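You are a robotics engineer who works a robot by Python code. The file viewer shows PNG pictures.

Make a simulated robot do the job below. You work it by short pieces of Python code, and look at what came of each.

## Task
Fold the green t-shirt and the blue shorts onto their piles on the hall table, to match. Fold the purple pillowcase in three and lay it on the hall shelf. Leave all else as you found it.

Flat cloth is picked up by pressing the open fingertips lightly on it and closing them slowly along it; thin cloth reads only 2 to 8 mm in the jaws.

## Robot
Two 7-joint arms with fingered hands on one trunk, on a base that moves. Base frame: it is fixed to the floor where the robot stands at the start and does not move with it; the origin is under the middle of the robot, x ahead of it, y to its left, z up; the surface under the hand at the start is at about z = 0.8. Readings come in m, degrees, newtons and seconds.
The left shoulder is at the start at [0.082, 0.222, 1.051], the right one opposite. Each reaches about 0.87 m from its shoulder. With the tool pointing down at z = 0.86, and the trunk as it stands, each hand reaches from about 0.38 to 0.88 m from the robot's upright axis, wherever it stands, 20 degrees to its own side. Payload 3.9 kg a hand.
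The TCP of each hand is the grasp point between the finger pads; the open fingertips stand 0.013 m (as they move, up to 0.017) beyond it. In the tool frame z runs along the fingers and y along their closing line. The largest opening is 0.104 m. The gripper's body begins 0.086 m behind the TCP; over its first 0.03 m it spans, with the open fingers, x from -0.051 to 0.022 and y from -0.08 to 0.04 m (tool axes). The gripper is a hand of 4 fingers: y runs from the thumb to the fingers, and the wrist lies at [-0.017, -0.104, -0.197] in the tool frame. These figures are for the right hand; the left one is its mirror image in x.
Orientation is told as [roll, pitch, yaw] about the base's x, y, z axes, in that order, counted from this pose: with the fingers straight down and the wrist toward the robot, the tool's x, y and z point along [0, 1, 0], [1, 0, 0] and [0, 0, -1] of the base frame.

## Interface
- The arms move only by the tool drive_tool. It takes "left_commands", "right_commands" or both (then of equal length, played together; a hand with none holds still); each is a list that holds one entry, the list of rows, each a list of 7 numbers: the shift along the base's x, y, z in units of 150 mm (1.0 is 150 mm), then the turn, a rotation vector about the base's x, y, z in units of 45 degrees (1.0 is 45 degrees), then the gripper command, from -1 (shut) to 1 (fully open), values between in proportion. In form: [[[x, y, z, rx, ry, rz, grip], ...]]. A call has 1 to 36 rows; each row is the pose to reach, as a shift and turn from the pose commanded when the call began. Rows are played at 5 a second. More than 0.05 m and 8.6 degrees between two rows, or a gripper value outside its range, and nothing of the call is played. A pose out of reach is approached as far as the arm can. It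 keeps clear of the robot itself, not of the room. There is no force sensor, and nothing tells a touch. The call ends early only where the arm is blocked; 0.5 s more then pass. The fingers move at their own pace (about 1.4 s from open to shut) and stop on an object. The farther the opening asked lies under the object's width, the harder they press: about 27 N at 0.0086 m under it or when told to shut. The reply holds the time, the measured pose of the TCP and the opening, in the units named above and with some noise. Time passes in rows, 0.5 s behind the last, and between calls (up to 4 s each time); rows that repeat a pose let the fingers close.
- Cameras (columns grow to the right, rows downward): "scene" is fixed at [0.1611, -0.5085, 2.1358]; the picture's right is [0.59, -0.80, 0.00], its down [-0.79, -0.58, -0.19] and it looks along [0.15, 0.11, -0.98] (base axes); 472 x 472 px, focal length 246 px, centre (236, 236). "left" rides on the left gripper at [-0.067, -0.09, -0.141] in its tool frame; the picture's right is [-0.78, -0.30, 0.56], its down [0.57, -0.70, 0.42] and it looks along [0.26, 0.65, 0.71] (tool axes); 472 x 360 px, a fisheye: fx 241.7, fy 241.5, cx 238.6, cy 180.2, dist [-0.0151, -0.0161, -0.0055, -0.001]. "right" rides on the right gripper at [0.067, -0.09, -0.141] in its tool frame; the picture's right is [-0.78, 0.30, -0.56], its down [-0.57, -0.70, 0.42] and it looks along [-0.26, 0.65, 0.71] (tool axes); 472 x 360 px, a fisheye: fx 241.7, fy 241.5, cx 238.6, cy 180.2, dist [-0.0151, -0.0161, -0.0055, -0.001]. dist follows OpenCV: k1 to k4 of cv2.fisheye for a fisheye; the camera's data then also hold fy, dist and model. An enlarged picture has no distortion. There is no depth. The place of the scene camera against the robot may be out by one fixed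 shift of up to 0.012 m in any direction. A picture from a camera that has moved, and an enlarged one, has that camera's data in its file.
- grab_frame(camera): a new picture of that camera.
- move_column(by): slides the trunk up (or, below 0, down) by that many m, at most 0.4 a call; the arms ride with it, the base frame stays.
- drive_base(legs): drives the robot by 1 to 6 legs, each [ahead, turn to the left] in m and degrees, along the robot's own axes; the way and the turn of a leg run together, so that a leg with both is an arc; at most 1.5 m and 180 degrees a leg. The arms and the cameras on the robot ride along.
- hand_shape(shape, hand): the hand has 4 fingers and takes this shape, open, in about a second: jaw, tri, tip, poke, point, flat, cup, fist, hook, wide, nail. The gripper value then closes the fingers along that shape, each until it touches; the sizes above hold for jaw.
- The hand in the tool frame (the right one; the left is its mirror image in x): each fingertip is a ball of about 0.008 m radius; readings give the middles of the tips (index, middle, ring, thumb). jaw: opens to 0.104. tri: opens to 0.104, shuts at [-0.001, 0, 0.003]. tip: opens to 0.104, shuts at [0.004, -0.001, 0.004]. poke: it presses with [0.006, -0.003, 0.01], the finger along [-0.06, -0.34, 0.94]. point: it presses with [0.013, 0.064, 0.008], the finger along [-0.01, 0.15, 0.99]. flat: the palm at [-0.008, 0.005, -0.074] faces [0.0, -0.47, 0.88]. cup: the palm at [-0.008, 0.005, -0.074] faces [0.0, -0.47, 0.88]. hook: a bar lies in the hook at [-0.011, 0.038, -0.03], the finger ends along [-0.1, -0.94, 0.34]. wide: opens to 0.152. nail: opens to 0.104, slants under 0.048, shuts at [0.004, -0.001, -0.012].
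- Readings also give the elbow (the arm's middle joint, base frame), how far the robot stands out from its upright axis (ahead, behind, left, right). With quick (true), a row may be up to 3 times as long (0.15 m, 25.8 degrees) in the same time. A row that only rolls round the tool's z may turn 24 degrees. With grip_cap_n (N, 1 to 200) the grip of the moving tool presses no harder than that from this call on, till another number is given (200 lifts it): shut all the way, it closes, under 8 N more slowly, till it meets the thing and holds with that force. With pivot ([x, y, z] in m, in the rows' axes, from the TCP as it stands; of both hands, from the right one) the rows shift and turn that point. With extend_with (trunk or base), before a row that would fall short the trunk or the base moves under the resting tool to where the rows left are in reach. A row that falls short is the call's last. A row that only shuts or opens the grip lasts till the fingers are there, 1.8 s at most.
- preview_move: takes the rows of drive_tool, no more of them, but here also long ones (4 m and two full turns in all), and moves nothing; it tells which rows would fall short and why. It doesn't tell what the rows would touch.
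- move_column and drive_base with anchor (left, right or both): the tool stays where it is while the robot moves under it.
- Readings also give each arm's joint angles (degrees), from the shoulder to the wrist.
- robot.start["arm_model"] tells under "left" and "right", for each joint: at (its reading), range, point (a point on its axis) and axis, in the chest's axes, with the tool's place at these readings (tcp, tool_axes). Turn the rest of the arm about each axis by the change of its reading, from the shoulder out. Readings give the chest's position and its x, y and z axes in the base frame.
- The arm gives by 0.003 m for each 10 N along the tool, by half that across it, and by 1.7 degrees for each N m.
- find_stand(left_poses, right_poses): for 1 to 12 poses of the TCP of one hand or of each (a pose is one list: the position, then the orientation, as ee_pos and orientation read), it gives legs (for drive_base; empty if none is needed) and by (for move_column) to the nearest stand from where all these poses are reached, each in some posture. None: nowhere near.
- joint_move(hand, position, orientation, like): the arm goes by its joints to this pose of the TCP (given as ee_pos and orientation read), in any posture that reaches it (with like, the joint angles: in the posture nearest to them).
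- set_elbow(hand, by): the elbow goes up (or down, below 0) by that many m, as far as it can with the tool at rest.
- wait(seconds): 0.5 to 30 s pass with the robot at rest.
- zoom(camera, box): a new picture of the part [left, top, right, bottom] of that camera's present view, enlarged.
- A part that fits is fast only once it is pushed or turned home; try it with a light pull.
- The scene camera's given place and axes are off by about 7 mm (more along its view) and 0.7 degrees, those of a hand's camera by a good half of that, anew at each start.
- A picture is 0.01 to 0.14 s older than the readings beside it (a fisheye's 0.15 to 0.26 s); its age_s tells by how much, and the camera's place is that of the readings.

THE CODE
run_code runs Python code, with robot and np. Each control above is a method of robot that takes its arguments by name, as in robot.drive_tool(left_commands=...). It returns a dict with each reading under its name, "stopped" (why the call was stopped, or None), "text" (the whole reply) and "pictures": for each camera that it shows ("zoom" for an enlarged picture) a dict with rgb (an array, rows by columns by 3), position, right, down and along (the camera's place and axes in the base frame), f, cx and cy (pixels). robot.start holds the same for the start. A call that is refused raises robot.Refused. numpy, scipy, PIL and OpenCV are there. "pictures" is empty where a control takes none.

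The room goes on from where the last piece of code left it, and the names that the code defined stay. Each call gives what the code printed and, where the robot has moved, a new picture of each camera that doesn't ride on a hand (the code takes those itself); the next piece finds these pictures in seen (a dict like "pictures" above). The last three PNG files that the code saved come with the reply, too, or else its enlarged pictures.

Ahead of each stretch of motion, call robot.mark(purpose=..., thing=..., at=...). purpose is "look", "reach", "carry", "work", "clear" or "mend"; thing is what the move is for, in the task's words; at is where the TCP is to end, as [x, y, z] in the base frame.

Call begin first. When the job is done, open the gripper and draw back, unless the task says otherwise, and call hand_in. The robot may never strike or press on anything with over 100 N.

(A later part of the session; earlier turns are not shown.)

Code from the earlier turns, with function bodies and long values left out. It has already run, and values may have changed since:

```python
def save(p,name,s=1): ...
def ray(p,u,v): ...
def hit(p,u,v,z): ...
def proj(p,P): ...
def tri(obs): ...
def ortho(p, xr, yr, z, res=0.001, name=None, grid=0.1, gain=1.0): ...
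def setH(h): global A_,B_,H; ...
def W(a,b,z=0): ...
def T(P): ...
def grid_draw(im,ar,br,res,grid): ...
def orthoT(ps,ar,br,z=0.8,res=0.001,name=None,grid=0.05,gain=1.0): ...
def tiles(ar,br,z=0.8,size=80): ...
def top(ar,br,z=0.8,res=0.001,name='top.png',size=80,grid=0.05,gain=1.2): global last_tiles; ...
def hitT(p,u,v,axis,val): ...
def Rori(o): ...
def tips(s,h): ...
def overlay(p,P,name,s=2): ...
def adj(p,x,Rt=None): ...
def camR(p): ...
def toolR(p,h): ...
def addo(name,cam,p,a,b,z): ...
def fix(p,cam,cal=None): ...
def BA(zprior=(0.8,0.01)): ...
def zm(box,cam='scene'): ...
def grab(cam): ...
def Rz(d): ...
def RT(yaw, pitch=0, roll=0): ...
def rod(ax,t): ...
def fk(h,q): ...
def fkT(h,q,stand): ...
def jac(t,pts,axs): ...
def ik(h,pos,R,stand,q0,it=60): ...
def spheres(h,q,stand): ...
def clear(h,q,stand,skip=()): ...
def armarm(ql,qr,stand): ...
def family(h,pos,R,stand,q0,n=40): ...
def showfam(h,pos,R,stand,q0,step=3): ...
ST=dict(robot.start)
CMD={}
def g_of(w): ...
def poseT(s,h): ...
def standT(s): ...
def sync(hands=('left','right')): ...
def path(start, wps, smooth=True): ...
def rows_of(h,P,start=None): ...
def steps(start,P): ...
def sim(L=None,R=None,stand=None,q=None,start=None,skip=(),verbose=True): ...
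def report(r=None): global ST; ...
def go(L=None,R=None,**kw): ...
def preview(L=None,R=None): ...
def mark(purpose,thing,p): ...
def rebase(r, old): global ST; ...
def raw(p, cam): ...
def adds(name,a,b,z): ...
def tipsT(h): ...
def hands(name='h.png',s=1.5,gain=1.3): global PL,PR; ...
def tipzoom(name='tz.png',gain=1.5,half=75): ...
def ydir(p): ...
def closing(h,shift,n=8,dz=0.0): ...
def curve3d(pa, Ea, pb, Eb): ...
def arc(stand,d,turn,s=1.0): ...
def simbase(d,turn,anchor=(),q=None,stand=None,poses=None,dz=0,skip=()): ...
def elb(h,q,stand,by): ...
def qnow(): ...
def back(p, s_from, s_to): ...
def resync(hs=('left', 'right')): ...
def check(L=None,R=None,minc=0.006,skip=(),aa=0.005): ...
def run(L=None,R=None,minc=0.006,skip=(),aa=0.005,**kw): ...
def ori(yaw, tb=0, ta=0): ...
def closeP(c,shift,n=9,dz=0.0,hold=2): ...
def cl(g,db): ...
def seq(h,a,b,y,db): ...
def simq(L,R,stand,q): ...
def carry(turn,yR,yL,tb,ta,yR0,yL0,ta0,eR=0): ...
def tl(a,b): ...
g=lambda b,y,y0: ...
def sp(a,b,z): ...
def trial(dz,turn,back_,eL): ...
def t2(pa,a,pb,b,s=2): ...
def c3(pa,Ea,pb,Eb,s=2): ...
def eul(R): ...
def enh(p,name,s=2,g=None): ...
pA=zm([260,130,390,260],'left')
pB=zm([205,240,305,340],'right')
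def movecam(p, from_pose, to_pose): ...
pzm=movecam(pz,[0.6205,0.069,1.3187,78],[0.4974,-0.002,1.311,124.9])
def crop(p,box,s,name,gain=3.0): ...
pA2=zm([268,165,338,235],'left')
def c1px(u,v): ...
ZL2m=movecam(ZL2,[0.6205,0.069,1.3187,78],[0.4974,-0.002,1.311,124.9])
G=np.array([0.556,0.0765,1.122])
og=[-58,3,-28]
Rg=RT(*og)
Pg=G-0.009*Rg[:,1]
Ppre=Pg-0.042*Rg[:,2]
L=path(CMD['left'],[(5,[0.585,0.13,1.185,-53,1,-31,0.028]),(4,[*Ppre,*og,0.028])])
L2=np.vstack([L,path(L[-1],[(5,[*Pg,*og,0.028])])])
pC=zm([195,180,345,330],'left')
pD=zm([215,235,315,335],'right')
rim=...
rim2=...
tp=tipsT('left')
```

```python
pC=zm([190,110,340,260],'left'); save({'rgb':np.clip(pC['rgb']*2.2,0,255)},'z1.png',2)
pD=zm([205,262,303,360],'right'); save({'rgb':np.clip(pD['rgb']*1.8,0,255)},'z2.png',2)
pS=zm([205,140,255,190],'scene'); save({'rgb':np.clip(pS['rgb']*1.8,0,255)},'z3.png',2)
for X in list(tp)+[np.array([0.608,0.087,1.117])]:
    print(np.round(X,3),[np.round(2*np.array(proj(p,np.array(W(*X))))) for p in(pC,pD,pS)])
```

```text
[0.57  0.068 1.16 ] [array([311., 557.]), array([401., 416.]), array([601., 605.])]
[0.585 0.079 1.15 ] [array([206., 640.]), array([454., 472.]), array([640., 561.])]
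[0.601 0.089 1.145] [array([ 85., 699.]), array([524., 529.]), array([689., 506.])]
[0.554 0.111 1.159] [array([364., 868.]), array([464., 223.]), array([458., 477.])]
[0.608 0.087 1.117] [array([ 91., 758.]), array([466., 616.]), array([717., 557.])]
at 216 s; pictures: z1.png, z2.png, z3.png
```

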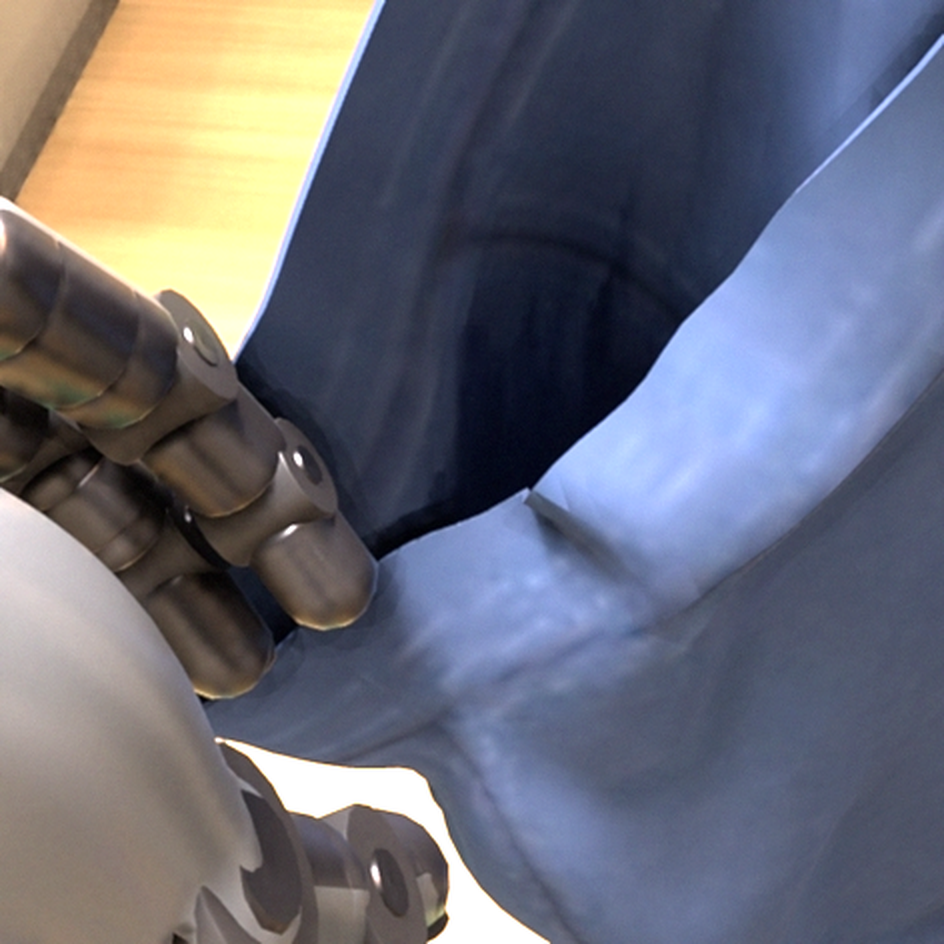

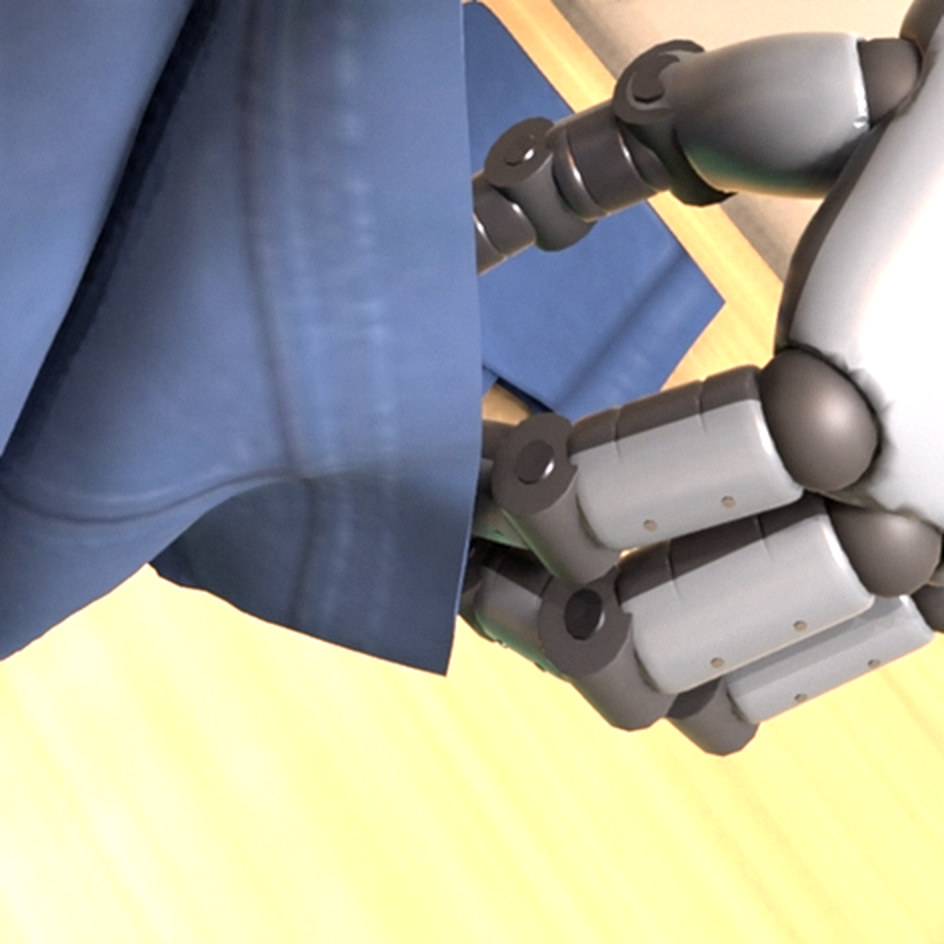

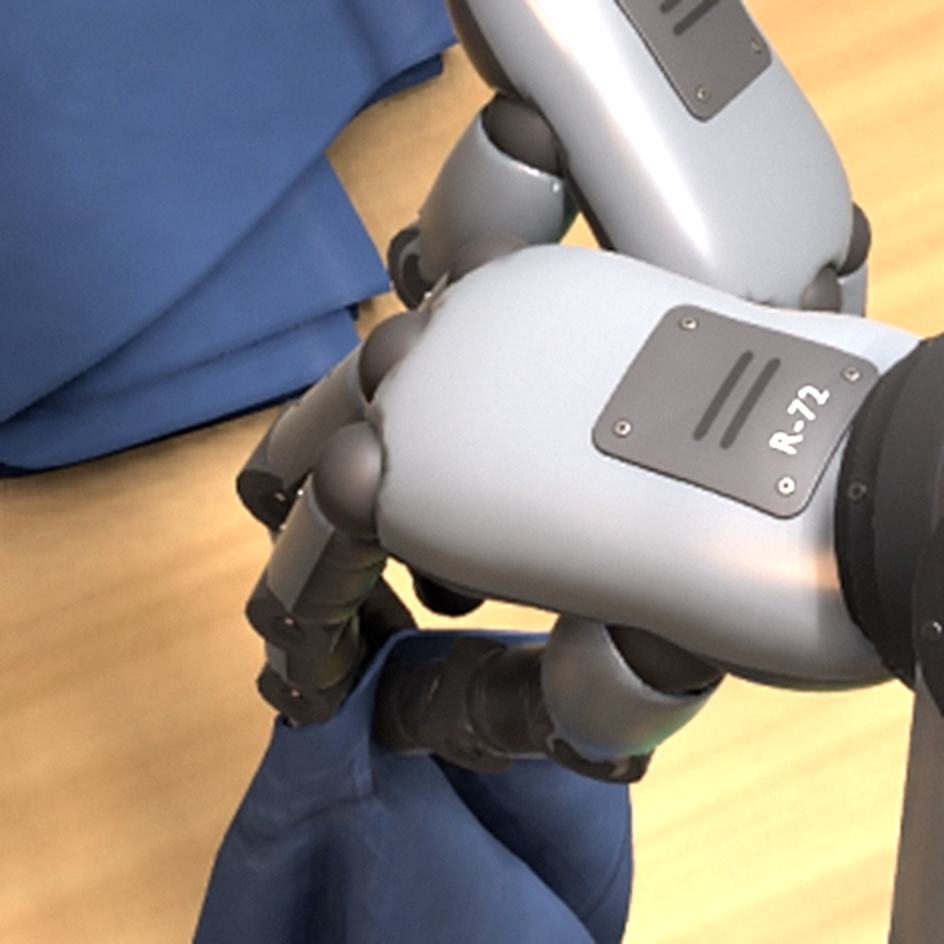

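```python
c0=np.array([0.5671,0.0925,1.1608]); tool=lambda X: np.round(Rg.T@(np.array(X)-c0),3)
X,e=t2(pC,(447,240),pD,(305,475)); print(X,e,tool(X))
far=c3(pC,[(378,5),(340,100),(300,200),(270,290),(240,360)],pD,[(446,675),(460,600),(472,520),(481,440),(481,350),(474,220),(467,100),(462,0)])
for X in far: print(tool(X))
# the ring's low end along the right camera's ray, at the old distance
o,d=ray(pD,446/2,675/2); o=T(o); d=T(d); d/=np.linalg.norm(d)
for s in (0.375,0.385,0.395): X=o+s*d; print(np.round(X,3),tool(X),np.round(2*np.array(proj(pC,np.array(W(*X))))))
o,d=ray(pB,467/2,812/2); o=T(o); d=T(d); d/=np.linalg.norm(d)
for s in (0.375,0.385,0.395): X=o+s*d; print('old',np.round(X,3),tool(X),np.round(2*np.array(proj(pA,np.array(W(*X))))))
# near rim rays in tool axes at several depths
for px in [(210,700),(285,640),(378,560),(450,525),(530,490),(437,718)]:
    o,d=ray(pC,px[0]/2,px[1]/2); o=T(o); d=T(d); ot=Rg.T@(o-c0); dt=Rg.T@d
    print(px,[np.round(ot+dt*(z-ot[2])/dt[2],3) for z in(0.015,0.025,0.035,0.05)])
```

```text
[0.56  0.028 1.185] 0.0031 [-0.048  0.05  -0.005]
[[0.563 0.037 1.23 ]
 [0.567 0.042 1.22 ]
 [0.572 0.047 1.209]
 [0.575 0.053 1.198]
 [0.58  0.057 1.188]] [0.    0.012 0.025 0.038 0.05 ]
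[-0.063  0.041 -0.047]
[-0.053  0.04  -0.041]
[-0.041  0.038 -0.034]
[-0.031  0.036 -0.028]
[-0.021  0.036 -0.022]
[0.611 0.075 1.118] [0.044 0.04  0.022] [ 94. 687.]
[0.613 0.081 1.11 ] [0.052 0.037 0.028] [ 85. 735.]
[0.615 0.086 1.102] [0.059 0.034 0.033] [ 77. 782.]
old [0.603 0.086 1.125] [0.04  0.026 0.018] [ 61. 363.]
old [0.605 0.092 1.117] [0.048 0.023 0.023] [ 40. 400.]
old [0.606 0.098 1.109] [0.056 0.019 0.028] [ 20. 437.]
(210, 700) [array([0.019, 0.019, 0.015]), array([0.025, 0.026, 0.025]), array([0.03 , 0.033, 0.035]), array([0.038, 0.044, 0.05 ])]
(285, 640) [array([0.004, 0.02 , 0.015]), array([0.009, 0.027, 0.025]), array([0.013, 0.035, 0.035]), array([0.02 , 0.045, 0.05 ])]
(378, 560) [array([-0.014,  0.023,  0.015]), array([-0.011,  0.03 ,  0.025]), array([-0.008,  0.037,  0.035]), array([-0.003,  0.048,  0.05 ])]
(450, 525) [array([-0.027,  0.02 ,  0.015]), array([-0.024,  0.027,  0.025]), array([-0.021,  0.034,  0.035]), array([-0.018,  0.045,  0.05 ])]
(530, 490) [array([-0.039,  0.017,  0.015]), array([-0.037,  0.024,  0.025]), array([-0.036,  0.031,  0.035]), array([-0.033,  0.041,  0.05 ])]
(437, 718) [array([-0.013, -0.004,  0.015]), array([-0.009,  0.001,  0.025]), array([-0.006,  0.007,  0.035]), array([-0.001,  0.015,  0.05 ])]
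at 216 s; pictures: none, as the robot has not moved
```

```python
def poseF(F,o,w):
    Rm=RT(*o); X=c0+Rg@np.array(F); return [*(X-Rm@np.array([0.001,w/2+0.008,0.004])),*o,w]
L=path(CMD['left'],[(4,poseF((-0.008,0.027,0.006),[-58,-15,-24],0.055)),(3,poseF((-0.007,0.027,0.032),[-58,-15,-24],0.055)),(3,poseF((0.001,0.023,0.046),[-58,-10,-24],0.05))])
print(np.round(L,3))
mark('reach','blue shorts',L[-1])
run(L,None)
hands('h.png')
pC=zm([190,130,340,280],'left'); save({'rgb':np.clip(pC['rgb']*2.2,0,255)},'z1.png',2)
```

```text
[[ 5.6700e-01  9.3000e-02  1.1590e+00 -5.8000e+01  1.8800e-01 -2.7375e+01
   3.2000e-02]
 [ 5.6400e-01  9.4000e-02  1.1580e+00 -5.8000e+01 -6.0000e+00 -2.6000e+01
   4.2000e-02]
 [ 5.5900e-01  9.5000e-02  1.1550e+00 -5.8000e+01 -1.2188e+01 -2.4625e+01
   5.1000e-02]
 [ 5.5500e-01  9.5000e-02  1.1530e+00 -5.8000e+01 -1.5000e+01 -2.4000e+01
   5.5000e-02]
 [ 5.5100e-01  9.4000e-02  1.1460e+00 -5.8000e+01 -1.5000e+01 -2.4000e+01
   5.5000e-02]
 [ 5.4700e-01  9.1000e-02  1.1370e+00 -5.8000e+01 -1.5000e+01 -2.4000e+01
   5.5000e-02]
 [ 5.4500e-01  9.0000e-02  1.1290e+00 -5.8000e+01 -1.5000e+01 -2.4000e+01
   5.5000e-02]
 [ 5.4400e-01  9.1000e-02  1.1240e+00 -5.8000e+01 -1.3704e+01 -2.4000e+01
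   5.4000e-02]
 [ 5.4400e-01  9.2000e-02  1.1190e+00 -5.8000e+01 -1.1296e+01 -2.4000e+01
   5.1000e-02]
 [ 5.4400e-01  9.2000e-02  1.1170e+00 -5.8000e+01 -1.0000e+01 -2.4000e+01
   5.0000e-02]]
  left n 10 step (0.011, 6.3) err 0.0002 clear (0.153, 'upper-lwall', 5) marg (42, 'j6', 0) q [ 61  26 -55  86 103 -62 -21] elb [0.24 0.41 1.27]
  arm-arm (0.102, 'cam-fing', 0)
t 218.9 stand [3.6000e-02 1.4000e-02 2.5338e+01 1.3800e+00]
  left [0.5426 0.0919 1.1158] [-58.3 -10.1 -24.3] dev [-0.9 -0.5 -1. ] w 0.0492 q [ 60  25 -56  85 103 -62 -22] elb [0.24 0.41 1.27] (0.159, 'upper-lwall')
  right [ 0.4986 -0.0017  1.3111] [124.8 -18.4  10.3] dev [-1.4 -1.7  1.1] w 0.0032 q [  28   60    7  113  133 -103  -37] elb [ 0.42 -0.32  1.27] (0.1, 'upper-bolt')
at 221 s; pictures: scene, h.png, z1.png
```

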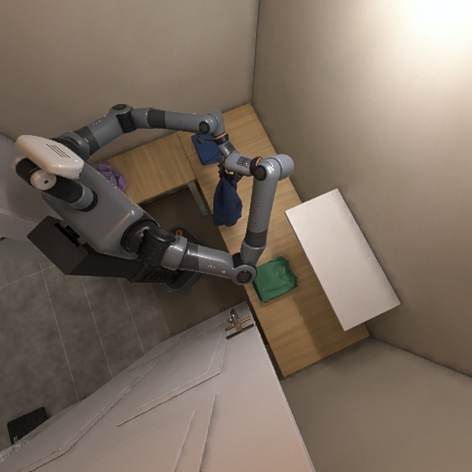

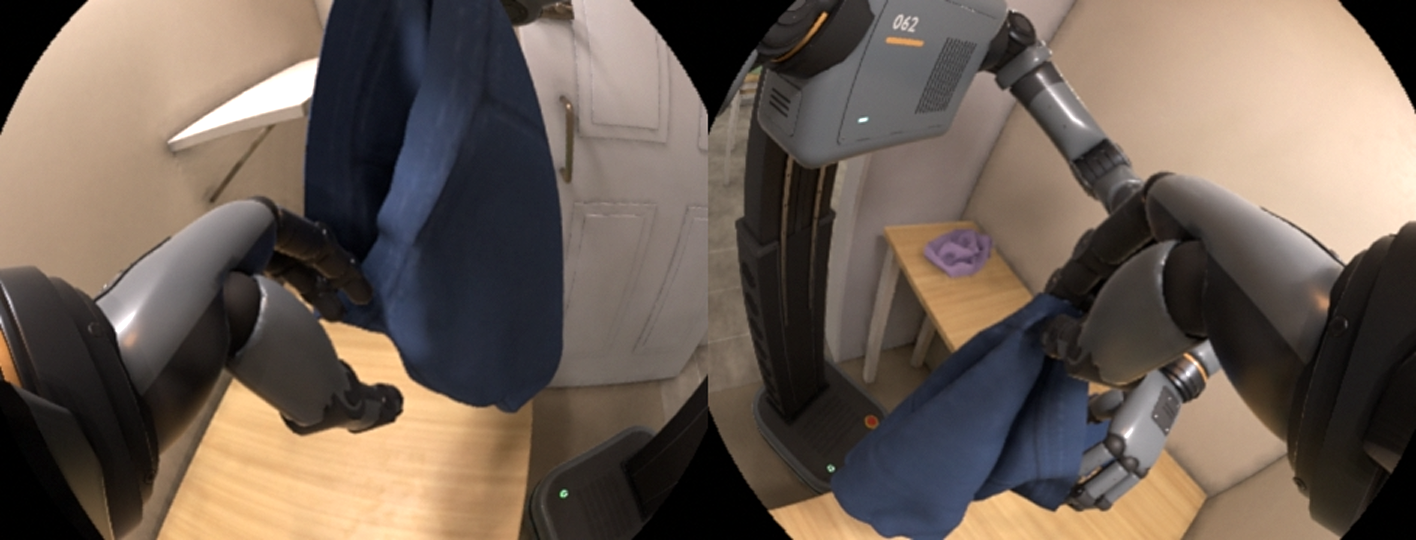

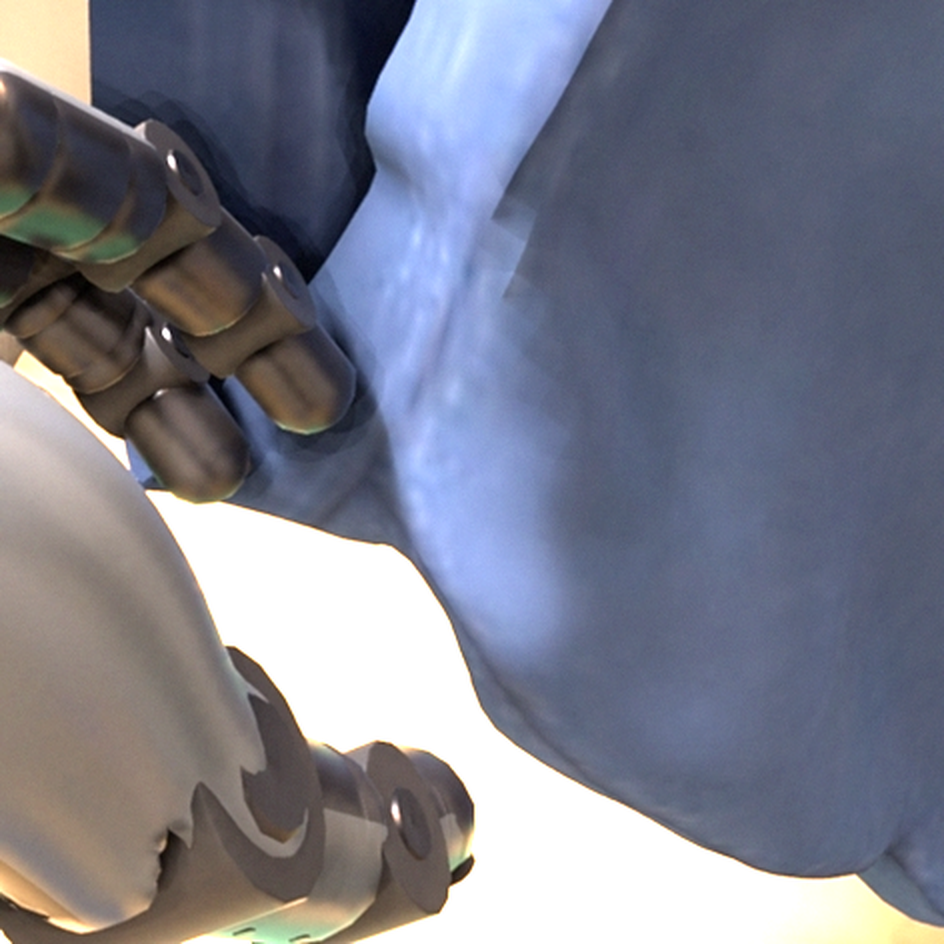

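```python
near=c3(pA,[(440,258),(480,228),(520,200),(600,130),(680,62),(755,3)],pzm,[(165,715),(215,680),(245,650),(265,615),(310,565),(380,470),(440,390),(500,330)])
nearlow=c3(pA,[(570,335),(660,280),(750,205),(830,130),(905,75)],pzm,[(185,755),(240,725),(300,685),(340,655),(400,595)])
far0=c3(pzm,[(60,750),(110,690),(160,620),(230,540),(300,460),(370,380)],pB,[(467,812),(478,690),(490,570),(485,420),(475,290),(466,170),(463,120)])
far1=c3(pA,[(100,325),(130,280),(175,225),(230,160),(300,85),(355,5)],pzm,[(60,750),(110,690),(160,620),(230,540),(300,460),(370,380)])
for nm,A in [('near',near),('nearlow',nearlow),('far0',far0),('far1',far1)]:
    print(nm); print(np.array([tool(X) for X in A]))
```

```text
[[0.536 0.059 1.166]
 [0.532 0.055 1.173]
 [0.527 0.052 1.179]
 [0.519 0.044 1.194]
 [0.511 0.04  1.21 ]
 [0.504 0.038 1.223]] [0.    0.01  0.018 0.037 0.055 0.07 ]
[[0.509 0.059 1.159]
 [0.498 0.053 1.172]
 [0.489 0.042 1.187]
 [0.482 0.032 1.201]
 [0.476 0.027 1.212]] [0.    0.018 0.038 0.056 0.071]
[[0.605 0.092 1.114]
 [0.596 0.071 1.15 ]
 [0.579 0.057 1.189]
 [0.569 0.036 1.225]
 [0.557 0.019 1.256]
 [0.545 0.007 1.282]] [0.    0.042 0.088 0.13  0.167 0.199]
[[0.597 0.081 1.135]
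 [0.594 0.075 1.145]
 [0.589 0.069 1.159]
 [0.582 0.064 1.175]
 [0.573 0.057 1.193]
 [0.568 0.049 1.208]] [0.    0.012 0.028 0.047 0.067 0.086]
near
[[-0.041  0.012  0.016]
 [-0.05   0.012  0.012]
 [-0.058  0.012  0.009]
 [-0.075  0.014  0.001]
 [-0.09   0.012 -0.009]
 [-0.102  0.01  -0.016]]
nearlow
[[-0.059 -0.003  0.033]
 [-0.076 -0.003  0.027]
 [-0.094  0.     0.02 ]
 [-0.111  0.004  0.013]
 [-0.123  0.005  0.007]]
far0
[[ 0.049  0.022  0.025]
 [ 0.016  0.034  0.002]
 [-0.022  0.035 -0.023]
 [-0.056  0.046 -0.046]
 [-0.088  0.052 -0.064]
 [-0.115  0.055 -0.08 ]]
far1
[[ 0.029  0.027  0.013]
 [ 0.019  0.03   0.006]
 [ 0.005  0.031 -0.003]
 [-0.01   0.031 -0.013]
 [-0.028  0.031 -0.023]
 [-0.043  0.035 -0.033]]
at 221 s; pictures: none, as the robot has not moved
```

```python
oe=[-60,-15,-38]
L=path(CMD['left'],[(4,poseF((-0.02,-0.006,0.005),[-58,-12,-28],0.055)),(4,poseF((-0.078,0.008,-0.032),oe,0.06)),(3,poseF((-0.085,0.027,-0.022),oe,0.06)),(4,poseF((-0.080,0.027,0.022),oe,0.06))])
sim(L,None); print(np.round(L[-1],3))
```

```text
left n 15 step (0.021, 3.7) err 0.0003 clear (0.138, 'upper-lwall', 3) marg (42, 'j6', 7) q [ 59  25 -50  89 115 -67 -18] elb [0.23 0.41 1.26]
  arm-arm (0.057, 'fing-fing', 9)
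[ 4.960e-01  5.900e-02  1.171e+00 -6.000e+01 -1.500e+01 -3.800e+01
  6.000e-02]
at 221 s; pictures: none, as the robot has not moved
```

```python
mark('mend','blue shorts',L[-1])
run(L,None)
hands('h.png')
pC=zm([180,110,340,270],'left'); save({'rgb':np.clip(pC['rgb']*2.2,0,255)},'z1.png',2)
```

```text
left n 15 step (0.021, 3.7) err 0.0003 clear (0.138, 'upper-lwall', 3) marg (42, 'j6', 7) q [ 59  25 -50  89 115 -67 -18] elb [0.23 0.41 1.26]
  arm-arm (0.057, 'fing-fing', 9)
t 224.6 stand [3.7000e-02 1.5000e-02 2.5338e+01 1.3810e+00]
  left [0.4953 0.0572 1.1713] [-59.9 -15.1 -38.3] dev [-0.6 -2.2  0. ] w 0.0586 q [ 59  25 -51  89 115 -67 -18] elb [0.23 0.41 1.26] (0.156, 'upper-lwall')
  right [ 0.4987 -0.0016  1.3112] [124.8 -18.4  10.3] dev [-1.3 -1.6  1.2] w 0.0032 q [  28   60    7  113  133 -103  -37] elb [ 0.42 -0.32  1.27] (0.102, 'upper-bolt')
at 227 s; pictures: scene, h.png, z1.png
```

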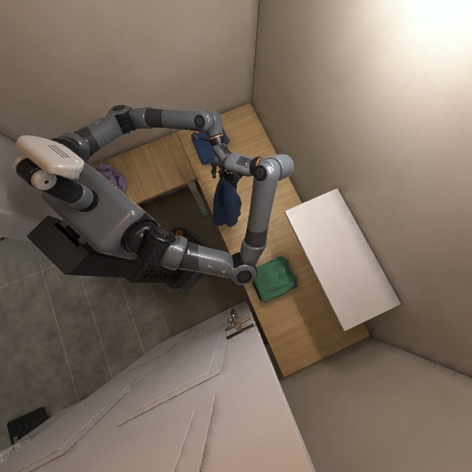

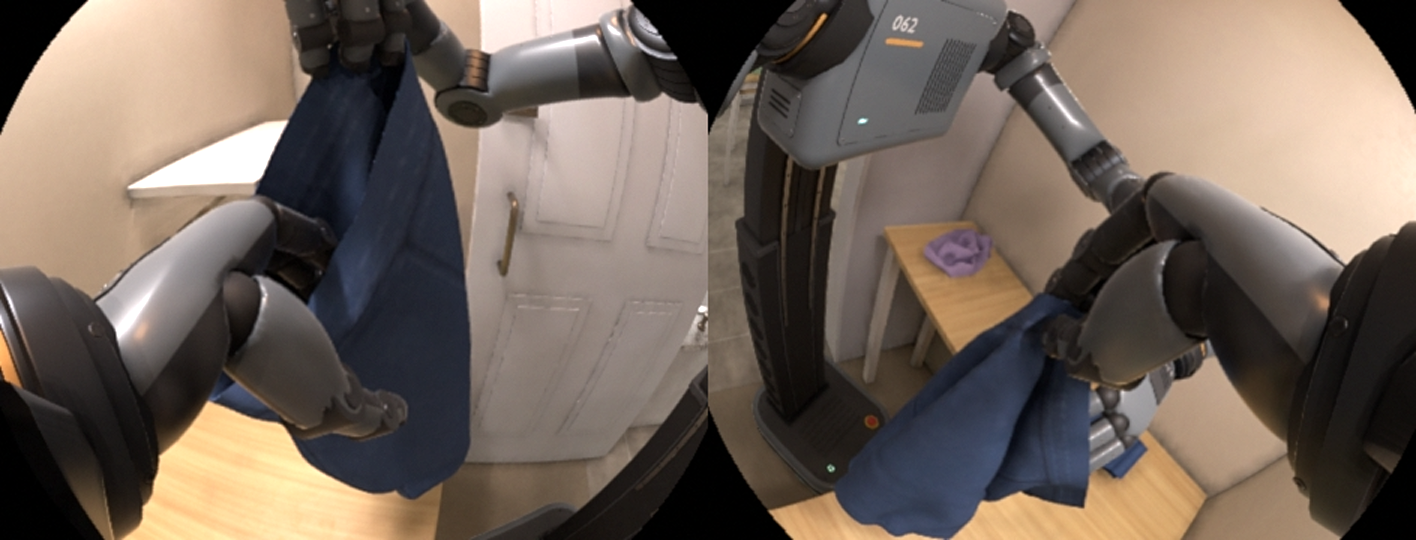

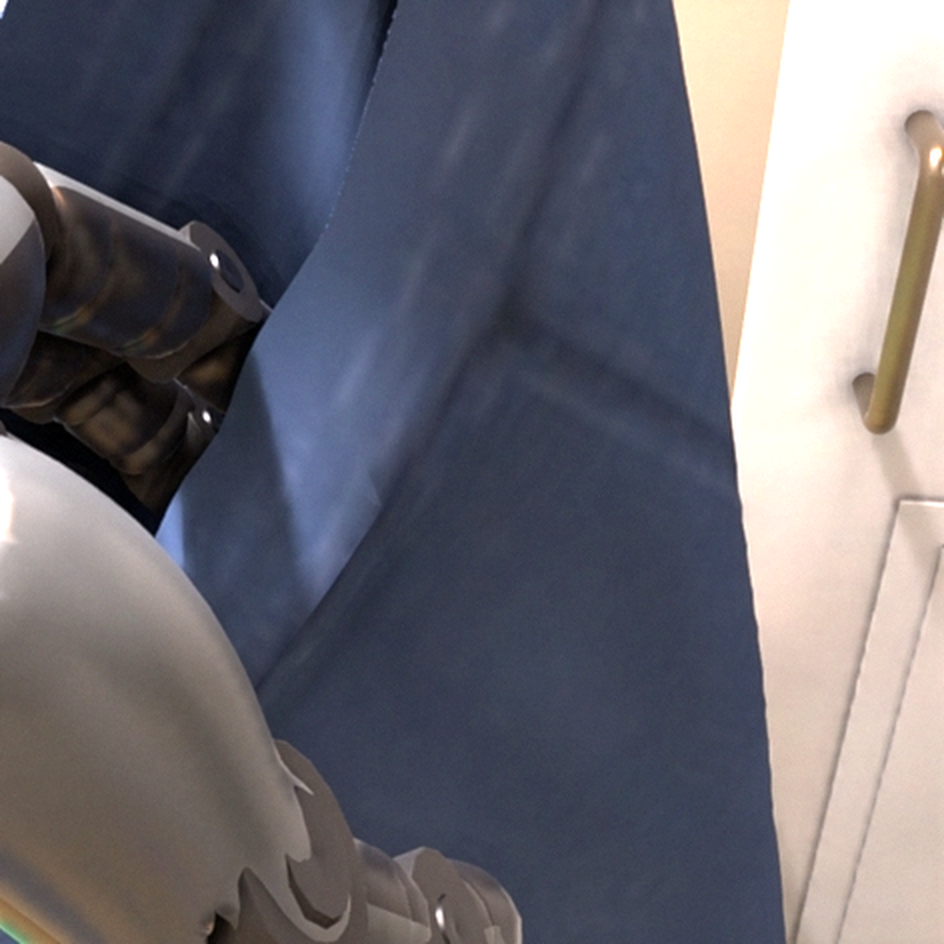

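```python
L=path(CMD['left'],[(4,poseF((-0.045,0.019,0.042),[-60,-13,-38],0.055)),(5,poseF((-0.006,0.013,0.058),[-62,-10,-36],0.045))])
mark('reach','blue shorts',L[-1])
run(L,None)
hands('h.png')
pC=zm([180,130,340,290],'left'); save({'rgb':np.clip(pC['rgb']*2.2,0,255)},'z1.png',2)
```

```text
left n 9 step (0.013, 1.1) err 0.0002 clear (0.156, 'upper-lwall', 0) marg (41, 'j6', 8) q [ 62  19 -53  71 114 -74 -29] elb [0.25 0.38 1.27]
  arm-arm (0.092, 'hand-fing', 0)
t 229.0 stand [3.8000e-02 1.4000e-02 2.5338e+01 1.3810e+00]
  left [0.5293 0.0945 1.1094] [-62.1 -10.3 -36.3] dev [-2.7  0.3 -0.9] w 0.0452 q [ 61  18 -52  70 113 -74 -29] elb [0.25 0.38 1.26] (0.185, 'upper-lwall')
  right [ 0.4988 -0.0017  1.3109] [124.8 -18.4  10.3] dev [-1.2 -1.7  0.9] w 0.0032 q [  28   60    7  113  133 -103  -37] elb [ 0.42 -0.32  1.27] (0.102, 'upper-bolt')
at 231 s; pictures: scene, h.png, z1.png
```

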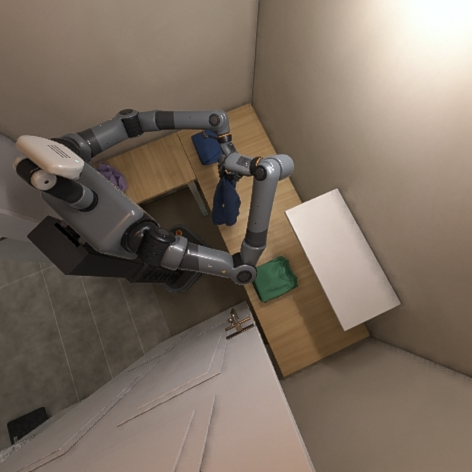

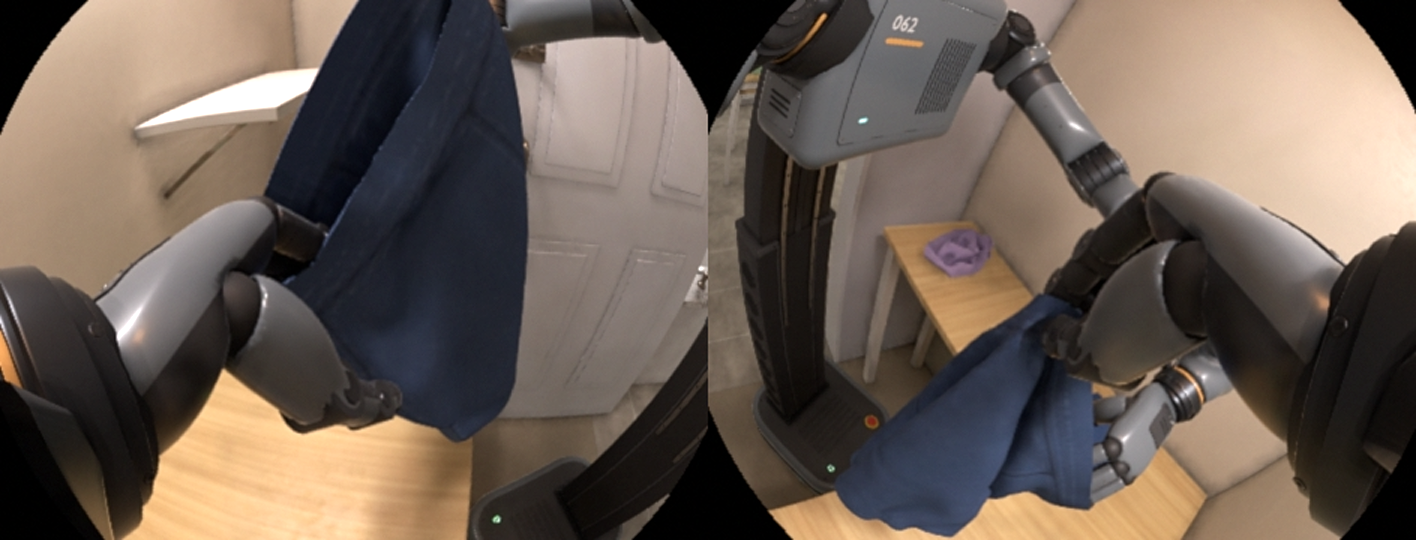

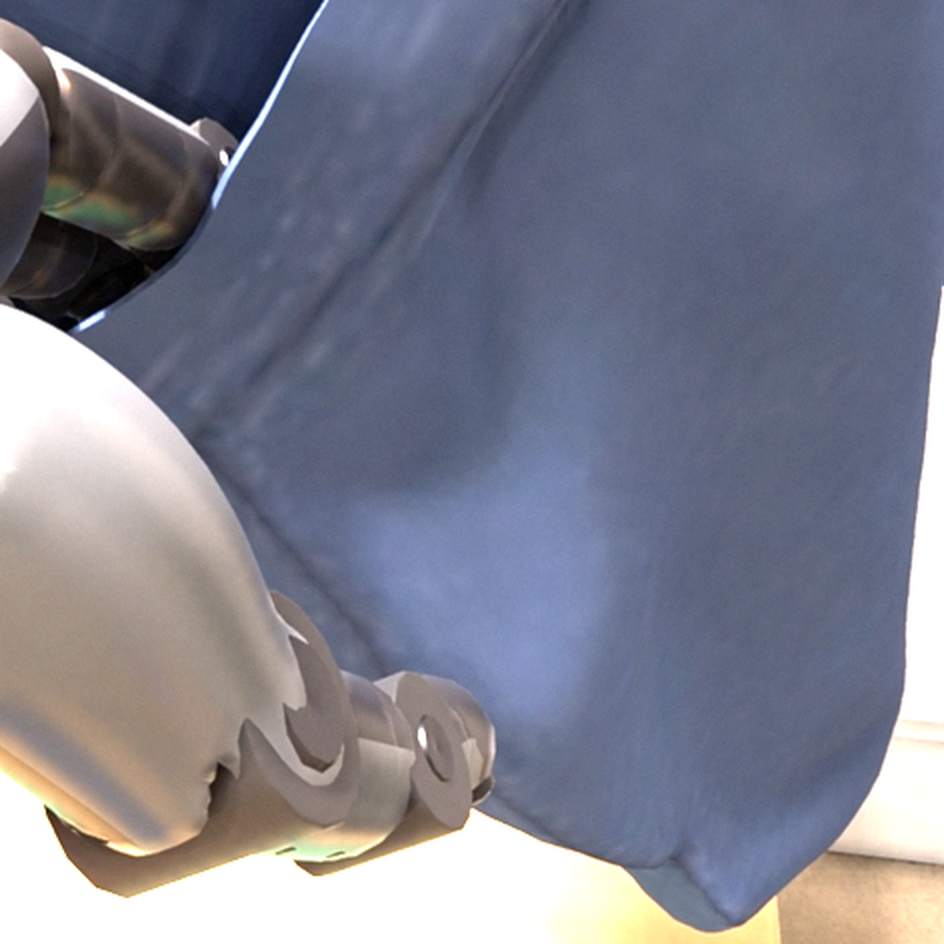

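```python
def toolray(p,h,px,axis,val,s=2):
    c=np.array(CMD[h][:3]); c=T(np.array(ST[h+'_ee_pos'])) if h+'_ee_pos' in ST else c; Rm=RT(*CMD[h][3:6])
    o,d=ray(p,px[0]/s,px[1]/s); o=Rm.T@(T(o)-c); d=Rm.T@T(d); return np.round(o+d*(val-o[axis])/d[axis],3)
for px in [(200,435),(380,670),(90,325),(205,235),(320,5),(330,290)]:
    print(px,[toolray(pC,'left',px,1,y) for y in(0.01,0.016,0.022)])
print([k for k in ST.keys()])
```

```text
(200, 435) [array([ 0.003,  0.01 , -0.024]), array([ 0.007,  0.016, -0.017]), array([ 0.011,  0.022, -0.01 ])]
(380, 670) [array([0.03 , 0.01 , 0.063]), array([0.036, 0.016, 0.076]), array([0.042, 0.022, 0.088])]
(90, 325) [array([-0.004,  0.01 , -0.053]), array([ 0.   ,  0.016, -0.047]), array([ 0.004,  0.022, -0.042])]
(205, 235) [array([-0.022,  0.01 , -0.053]), array([-0.019,  0.016, -0.047]), array([-0.017,  0.022, -0.042])]
(320, 5) [array([-0.05 ,  0.01 , -0.067]), array([-0.049,  0.016, -0.063]), array([-0.048,  0.022, -0.058])]
(330, 290) [array([-0.026,  0.01 , -0.032]), array([-0.023,  0.016, -0.026]), array([-0.021,  0.022, -0.019])]
['stopped', 'text', 'time', 'left_ee_pos', 'left_orientation', 'left_gripper_width', 'left_shape', 'left_fingertips', 'left_joint angles', 'left_elbow', 'right_ee_pos', 'right_orientation', 'right_gripper_width', 'right_shape', 'right_fingertips', 'right_joint angles', 'right_elbow', 'trunk travel left (down, up)', 'robot x, y, heading', 'stands out', 'chest position', 'chest axes', 'pictures', 'arm_model', "left joints allow a turn about the tool's z of", "right joints allow a turn about the tool's z of", 'left hand out of reach, approached as far as the arm can']
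at 231 s; pictures: none, as the robot has not moved
```

```python
c=CMD['left'].copy(); Rm=RT(*c[3:6])
e1=c.copy(); e1[:3]+=Rm@np.array([0.002,0.006,-0.024]); e1[6]=0.026
e2=c.copy(); e2[:3]+=Rm@np.array([0.002,0.012,-0.026]); e2[6]=0
L=np.vstack([path(c,[(4,e1),(4,e2)]),e2,e2])
mark('reach','blue shorts',L[-1])
run(L,None,grip_cap_n=22)
hands('h.png')
pC=zm([180,130,340,290],'left'); save({'rgb':np.clip(pC['rgb']*2.2,0,255)},'z1.png',2)
```

```text
left n 10 step (0.008, 0.0) err 0.0002 clear (0.186, 'upper-lwall', 0) marg (38, 'j6', 4) q [ 66  16 -51  65 114 -77 -29] elb [0.27 0.37 1.28]
  arm-arm (0.145, 'hand-fing', 6)
t 233.9 stand [3.7000e-02 1.5000e-02 2.5338e+01 1.3810e+00]
  left [0.5501 0.0929 1.1304] [-62.1 -10.3 -36.3] dev [-0.7 -1.9 -1.5] w 0.0 q [ 65  16 -50  64 114 -77 -30] elb [0.27 0.37 1.28] (0.199, 'upper-lwall')
  right [ 0.4987 -0.0015  1.311 ] [124.8 -18.4  10.3] dev [-1.3 -1.5  1. ] w 0.0032 q [  28   60    7  113  133 -103  -37] elb [ 0.42 -0.32  1.27] (0.102, 'upper-bolt')
at 235 s; pictures: scene, h.png, z1.png
```

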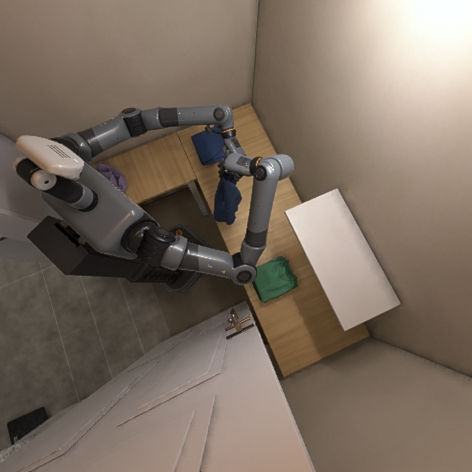

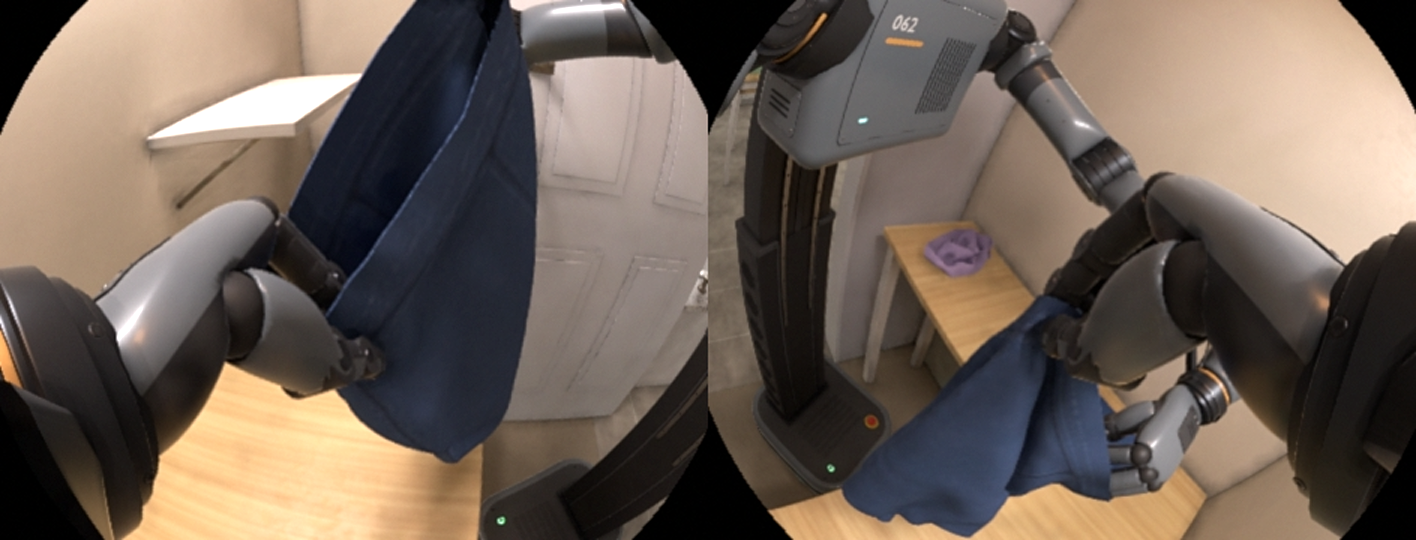

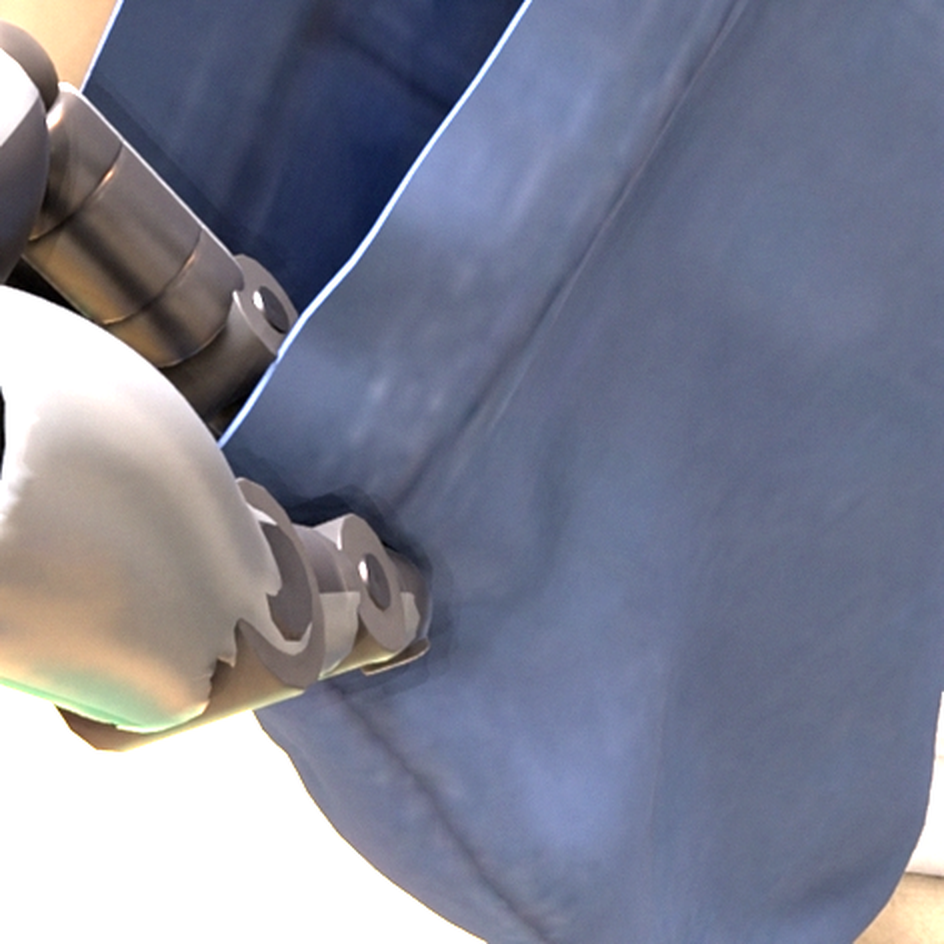

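```python
for yl,yr in [(-75,95),(-65,90),(-80,100)]:
    print('yaws',yl,yr)
    L=path(CMD['left'],[(16,[0.66,0.195,1.21,*ori(yl,-10,-12),0])]); R=path(CMD['right'],[(16,[0.66,-0.035,1.21,*ori(yr,-10,12),0])])
    q=sim(L,R)
    L2=path(L[-1],[(6,[0.73,0.195,1.13,*ori(yl,-20,-12),0]),(8,[0.62,0.195,0.97,*ori(yl,-25,-12),0]),(8,[0.50,0.195,0.845,*ori(yl,-40,-12),0])])
    R2=path(R[-1],[(6,[0.73,-0.035,1.13,*ori(yr,-20,12),0]),(8,[0.62,-0.035,0.97,*ori(yr,-25,12),0]),(8,[0.50,-0.035,0.845,*ori(yr,-40,12),0])])
    q=sim(L2,R2,q=q,start={'left':L[-1],'right':R[-1]},skip=('heaps',))
```

```text
yaws -75 95
  left n 16 step (0.016, 3.9) err 0.0003 clear (0.172, 'upper-lwall', 14) marg (38, 'j6', 0) q [ 73  23 -45  65 103 -69 -56] elb [0.27 0.4  1.33]
  right n 16 step (0.018, 3.9) err 0.0003 clear (0.052, 'upper-knob', 14) marg (12, 'j6', 0) q [ 13  60   9 112  96 -78 -47] elb [ 0.37 -0.35  1.25]
  arm-arm (0.111, 'fing-fing', 7)
  left n 22 step (0.029, 2.6) err 0.0002 clear (0.061, 'cam-side', 21) marg (26, 'j4', 5) q [  17   27  -48   83  100  -29 -115] elb [0.06 0.39 1.13]
  right n 22 step (0.029, 2.6) err 0.0001 clear (-0.005, 'hand-shelf', 9) marg (28, 'j4', 15) q [-31  33 -19 113  59 -17 -93] elb [ 0.14 -0.34  1.16]
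  arm-arm (0.147, 'fing-fing', 21)
yaws -65 90
  left n 16 step (0.016, 3.7) err 0.0003 clear (0.155, 'upper-lwall', 14) marg (38, 'j6', 0) q [ 71  27 -48  73  99 -62 -43] elb [0.26 0.41 1.32]
  right n 16 step (0.018, 4.2) err 0.0003 clear (0.044, 'upper-knob', 14) marg (12, 'j6', 0) q [ 10  61   9 114  94 -75 -42] elb [ 0.37 -0.35  1.25]
  arm-arm (0.113, 'fing-fing', 7)
  left n 22 step (0.029, 2.6) err 0.0001 clear (0.063, 'cam-side', 21) marg (35, 'j2', 5) q [  13   25  -45   83  103  -25 -113] elb [0.05 0.38 1.12]
  right n 22 step (0.029, 2.6) err 0.0001 clear (-0.002, 'hand-shelf', 9) marg (28, 'j4', 14) q [-31  34 -20 112  60 -12 -89] elb [ 0.14 -0.35  1.16]
  arm-arm (0.148, 'fing-fing', 19)
yaws -80 100
  left n 16 step (0.016, 4.1) err 0.0003 clear (0.182, 'upper-lwall', 13) marg (38, 'j6', 0) q [ 75  21 -45  60 104 -73 -62] elb [0.28 0.39 1.34]
  right n 16 step (0.018, 3.5) err 0.0003 clear (0.06, 'upper-knob', 14) marg (12, 'j6', 0) q [ 15  60   8 110  98 -81 -51] elb [ 0.38 -0.34  1.25]
  arm-arm (0.109, 'fing-fing', 7)
  left n 22 step (0.029, 2.6) err 0.0751 clear (0.002, 'cam-side', 21) marg (3, 'j4', 8) q [  48    1  -67    5  161  -61 -165] elb [0.23 0.29 1.19]
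  right n 22 step (0.029, 2.6) err 0.0001 clear (-0.006, 'hand-shelf', 9) marg (28, 'j4', 16) q [-31  32 -18 113  58 -21 -96] elb [ 0.14 -0.34  1.15]
  arm-arm (0.15, 'fing-fing', 5)
at 235 s; pictures: none, as the robot has not moved
```

```python
s0=standT(ST)
for yl,yr,d in [(-72,90,0.085)]:
    s1=arc(s0,d,0)
    Le=back([0.795,0.215,1.18,*ori(yl,-20,-5),0],s0,s1); Re=back([0.795,-0.015,1.18,*ori(yr,-20,3),0],s0,s1)
    L=path(CMD['left'],[(18,Le)]); R=path(CMD['right'],[(18,Re)])
    print(np.round(Le,3),np.round(Re,3),'dist',np.round(np.linalg.norm(L[:,:3]-R[:,:3],axis=1),3))
    q=sim(L,R)
    q,sd=simbase(d,0,q=q,stand=s0)
    La=np.array([0.795,0.215,1.18,*ori(yl,-20,-5),0]); Ra=np.array([0.795,-0.015,1.18,*ori(yr,-20,3),0])
    L2=path(La,[(3,[0.79,0.215,1.125,*ori(yl,-22,-5),0]),(8,[0.64,0.215,0.97,*ori(yl,-30,-5),0]),(8,[0.49,0.215,0.85,*ori(yl,-40,-5),0])])
    R2=path(Ra,[(3,[0.79,-0.015,1.125,*ori(yr,-22,3),0]),(8,[0.64,-0.015,0.97,*ori(yr,-30,3),0]),(8,[0.49,-0.015,0.85,*ori(yr,-40,3),0])])
    q=sim(L2,R2,q=q,stand=sd,start={'left':La,'right':Ra},skip=('heaps',))
```

```text
[  0.718   0.179   1.18  -72.803 -10.846  17.609   0.   ] [ 7.18e-01 -5.10e-02  1.18e+00  9.00e+01 -3.00e+00 -2.00e+01  0.00e+00] dist [0.207 0.205 0.201 0.197 0.192 0.189 0.187 0.186 0.187 0.19  0.195 0.201
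 0.207 0.214 0.22  0.225 0.229 0.23 ]
  left n 18 step (0.016, 4.4) err 0.0002 clear (0.169, 'hand-fwall', 17) marg (38, 'j6', 0) q [ 76  16 -51  56  94 -57 -60] elb [0.29 0.36 1.33]
  right n 18 step (0.022, 4.4) err 0.0003 clear (0.06, 'upper-knob', 11) marg (12, 'j6', 0) q [ 15  61   1 108  82 -72 -48] elb [ 0.38 -0.34  1.25]
  arm-arm (0.109, 'fing-fing', 8)
 base -> [ 0.114  0.051 25.338  1.381] err 0.0000 {'left': (0.092, 'hand-fwall', np.float64(1.0)), 'right': (0.066, 'upper-knob', np.float64(0.07)), 'aa': (0.139, 'fing-fing')}
    left [ 76  16 -51  56  94 -57 -60] elb [0.37 0.4  1.33] tcp [0.795 0.215 1.18 ]
    right [ 15  61   1 108  82 -72 -48] elb [ 0.46 -0.31  1.25] tcp [ 0.795 -0.015  1.18 ]
  left n 19 step (0.032, 1.7) err 0.0001 clear (0.072, 'cam-side', 18) marg (38, 'j2', 1) q [ 14  43 -71 103  51  -4 -63] elb [0.08 0.47 1.16]
  right n 19 step (0.032, 1.7) err 0.0001 clear (0.015, 'wrist-shelf', 6) marg (16, 'j4', 10) q [-46  28 -24 119  22 -12 -70] elb [ 0.13 -0.3   1.19]
  arm-arm (0.137, 'fing-fing', 15)
at 235 s; pictures: none, as the robot has not moved
```

```python
Le=back([0.795,0.22,1.185,*ori(-72,-18,-5),0],s0,s1); Re=back([0.795,-0.01,1.185,*ori(90,-18,-3),0],s0,s1)
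L=path(CMD['left'],[(18,Le)]); R=path(CMD['right'],[(18,Re)])
mark('work','blue shorts',L[-1])
run(L,R)
hands('h.png')
pS=zm([215,140,315,240],'scene'); save({'rgb':np.clip(pS['rgb']*1.6,0,255)},'z3.png',2)
```

```text
left n 18 step (0.016, 4.2) err 0.0003 clear (0.166, 'hand-fwall', 17) marg (37, 'j2', 17) q [ 78  14 -50  52  96 -60 -61] elb [0.29 0.35 1.34]
  right n 18 step (0.021, 4.3) err 0.0003 clear (0.071, 'upper-knob', 10) marg (12, 'j6', 0) q [ 22  63  -5 107  80 -76 -45] elb [ 0.4  -0.34  1.27]
  arm-arm (0.106, 'fing-fing', 8)
t 239.3 stand [3.7000e-02 1.5000e-02 2.5338e+01 1.3810e+00]
  left [0.7181 0.1808 1.1831] [-73.  -10.4  15.8] dev [-0.1 -2.9 -1.9] w 0.0 q [ 78  14 -50  52  96 -59 -62] elb [0.29 0.35 1.34] (0.167, 'hand-fwall')
  right [ 0.7171 -0.042   1.1862] [ 90.1   2.7 -17.5] dev [-1.1  4.3  1.2] w 0.0033 q [ 22  63  -5 107  80 -76 -44] elb [ 0.4  -0.34  1.27] (0.08, 'upper-knob')
at 241 s; pictures: scene, h.png, z3.png
```

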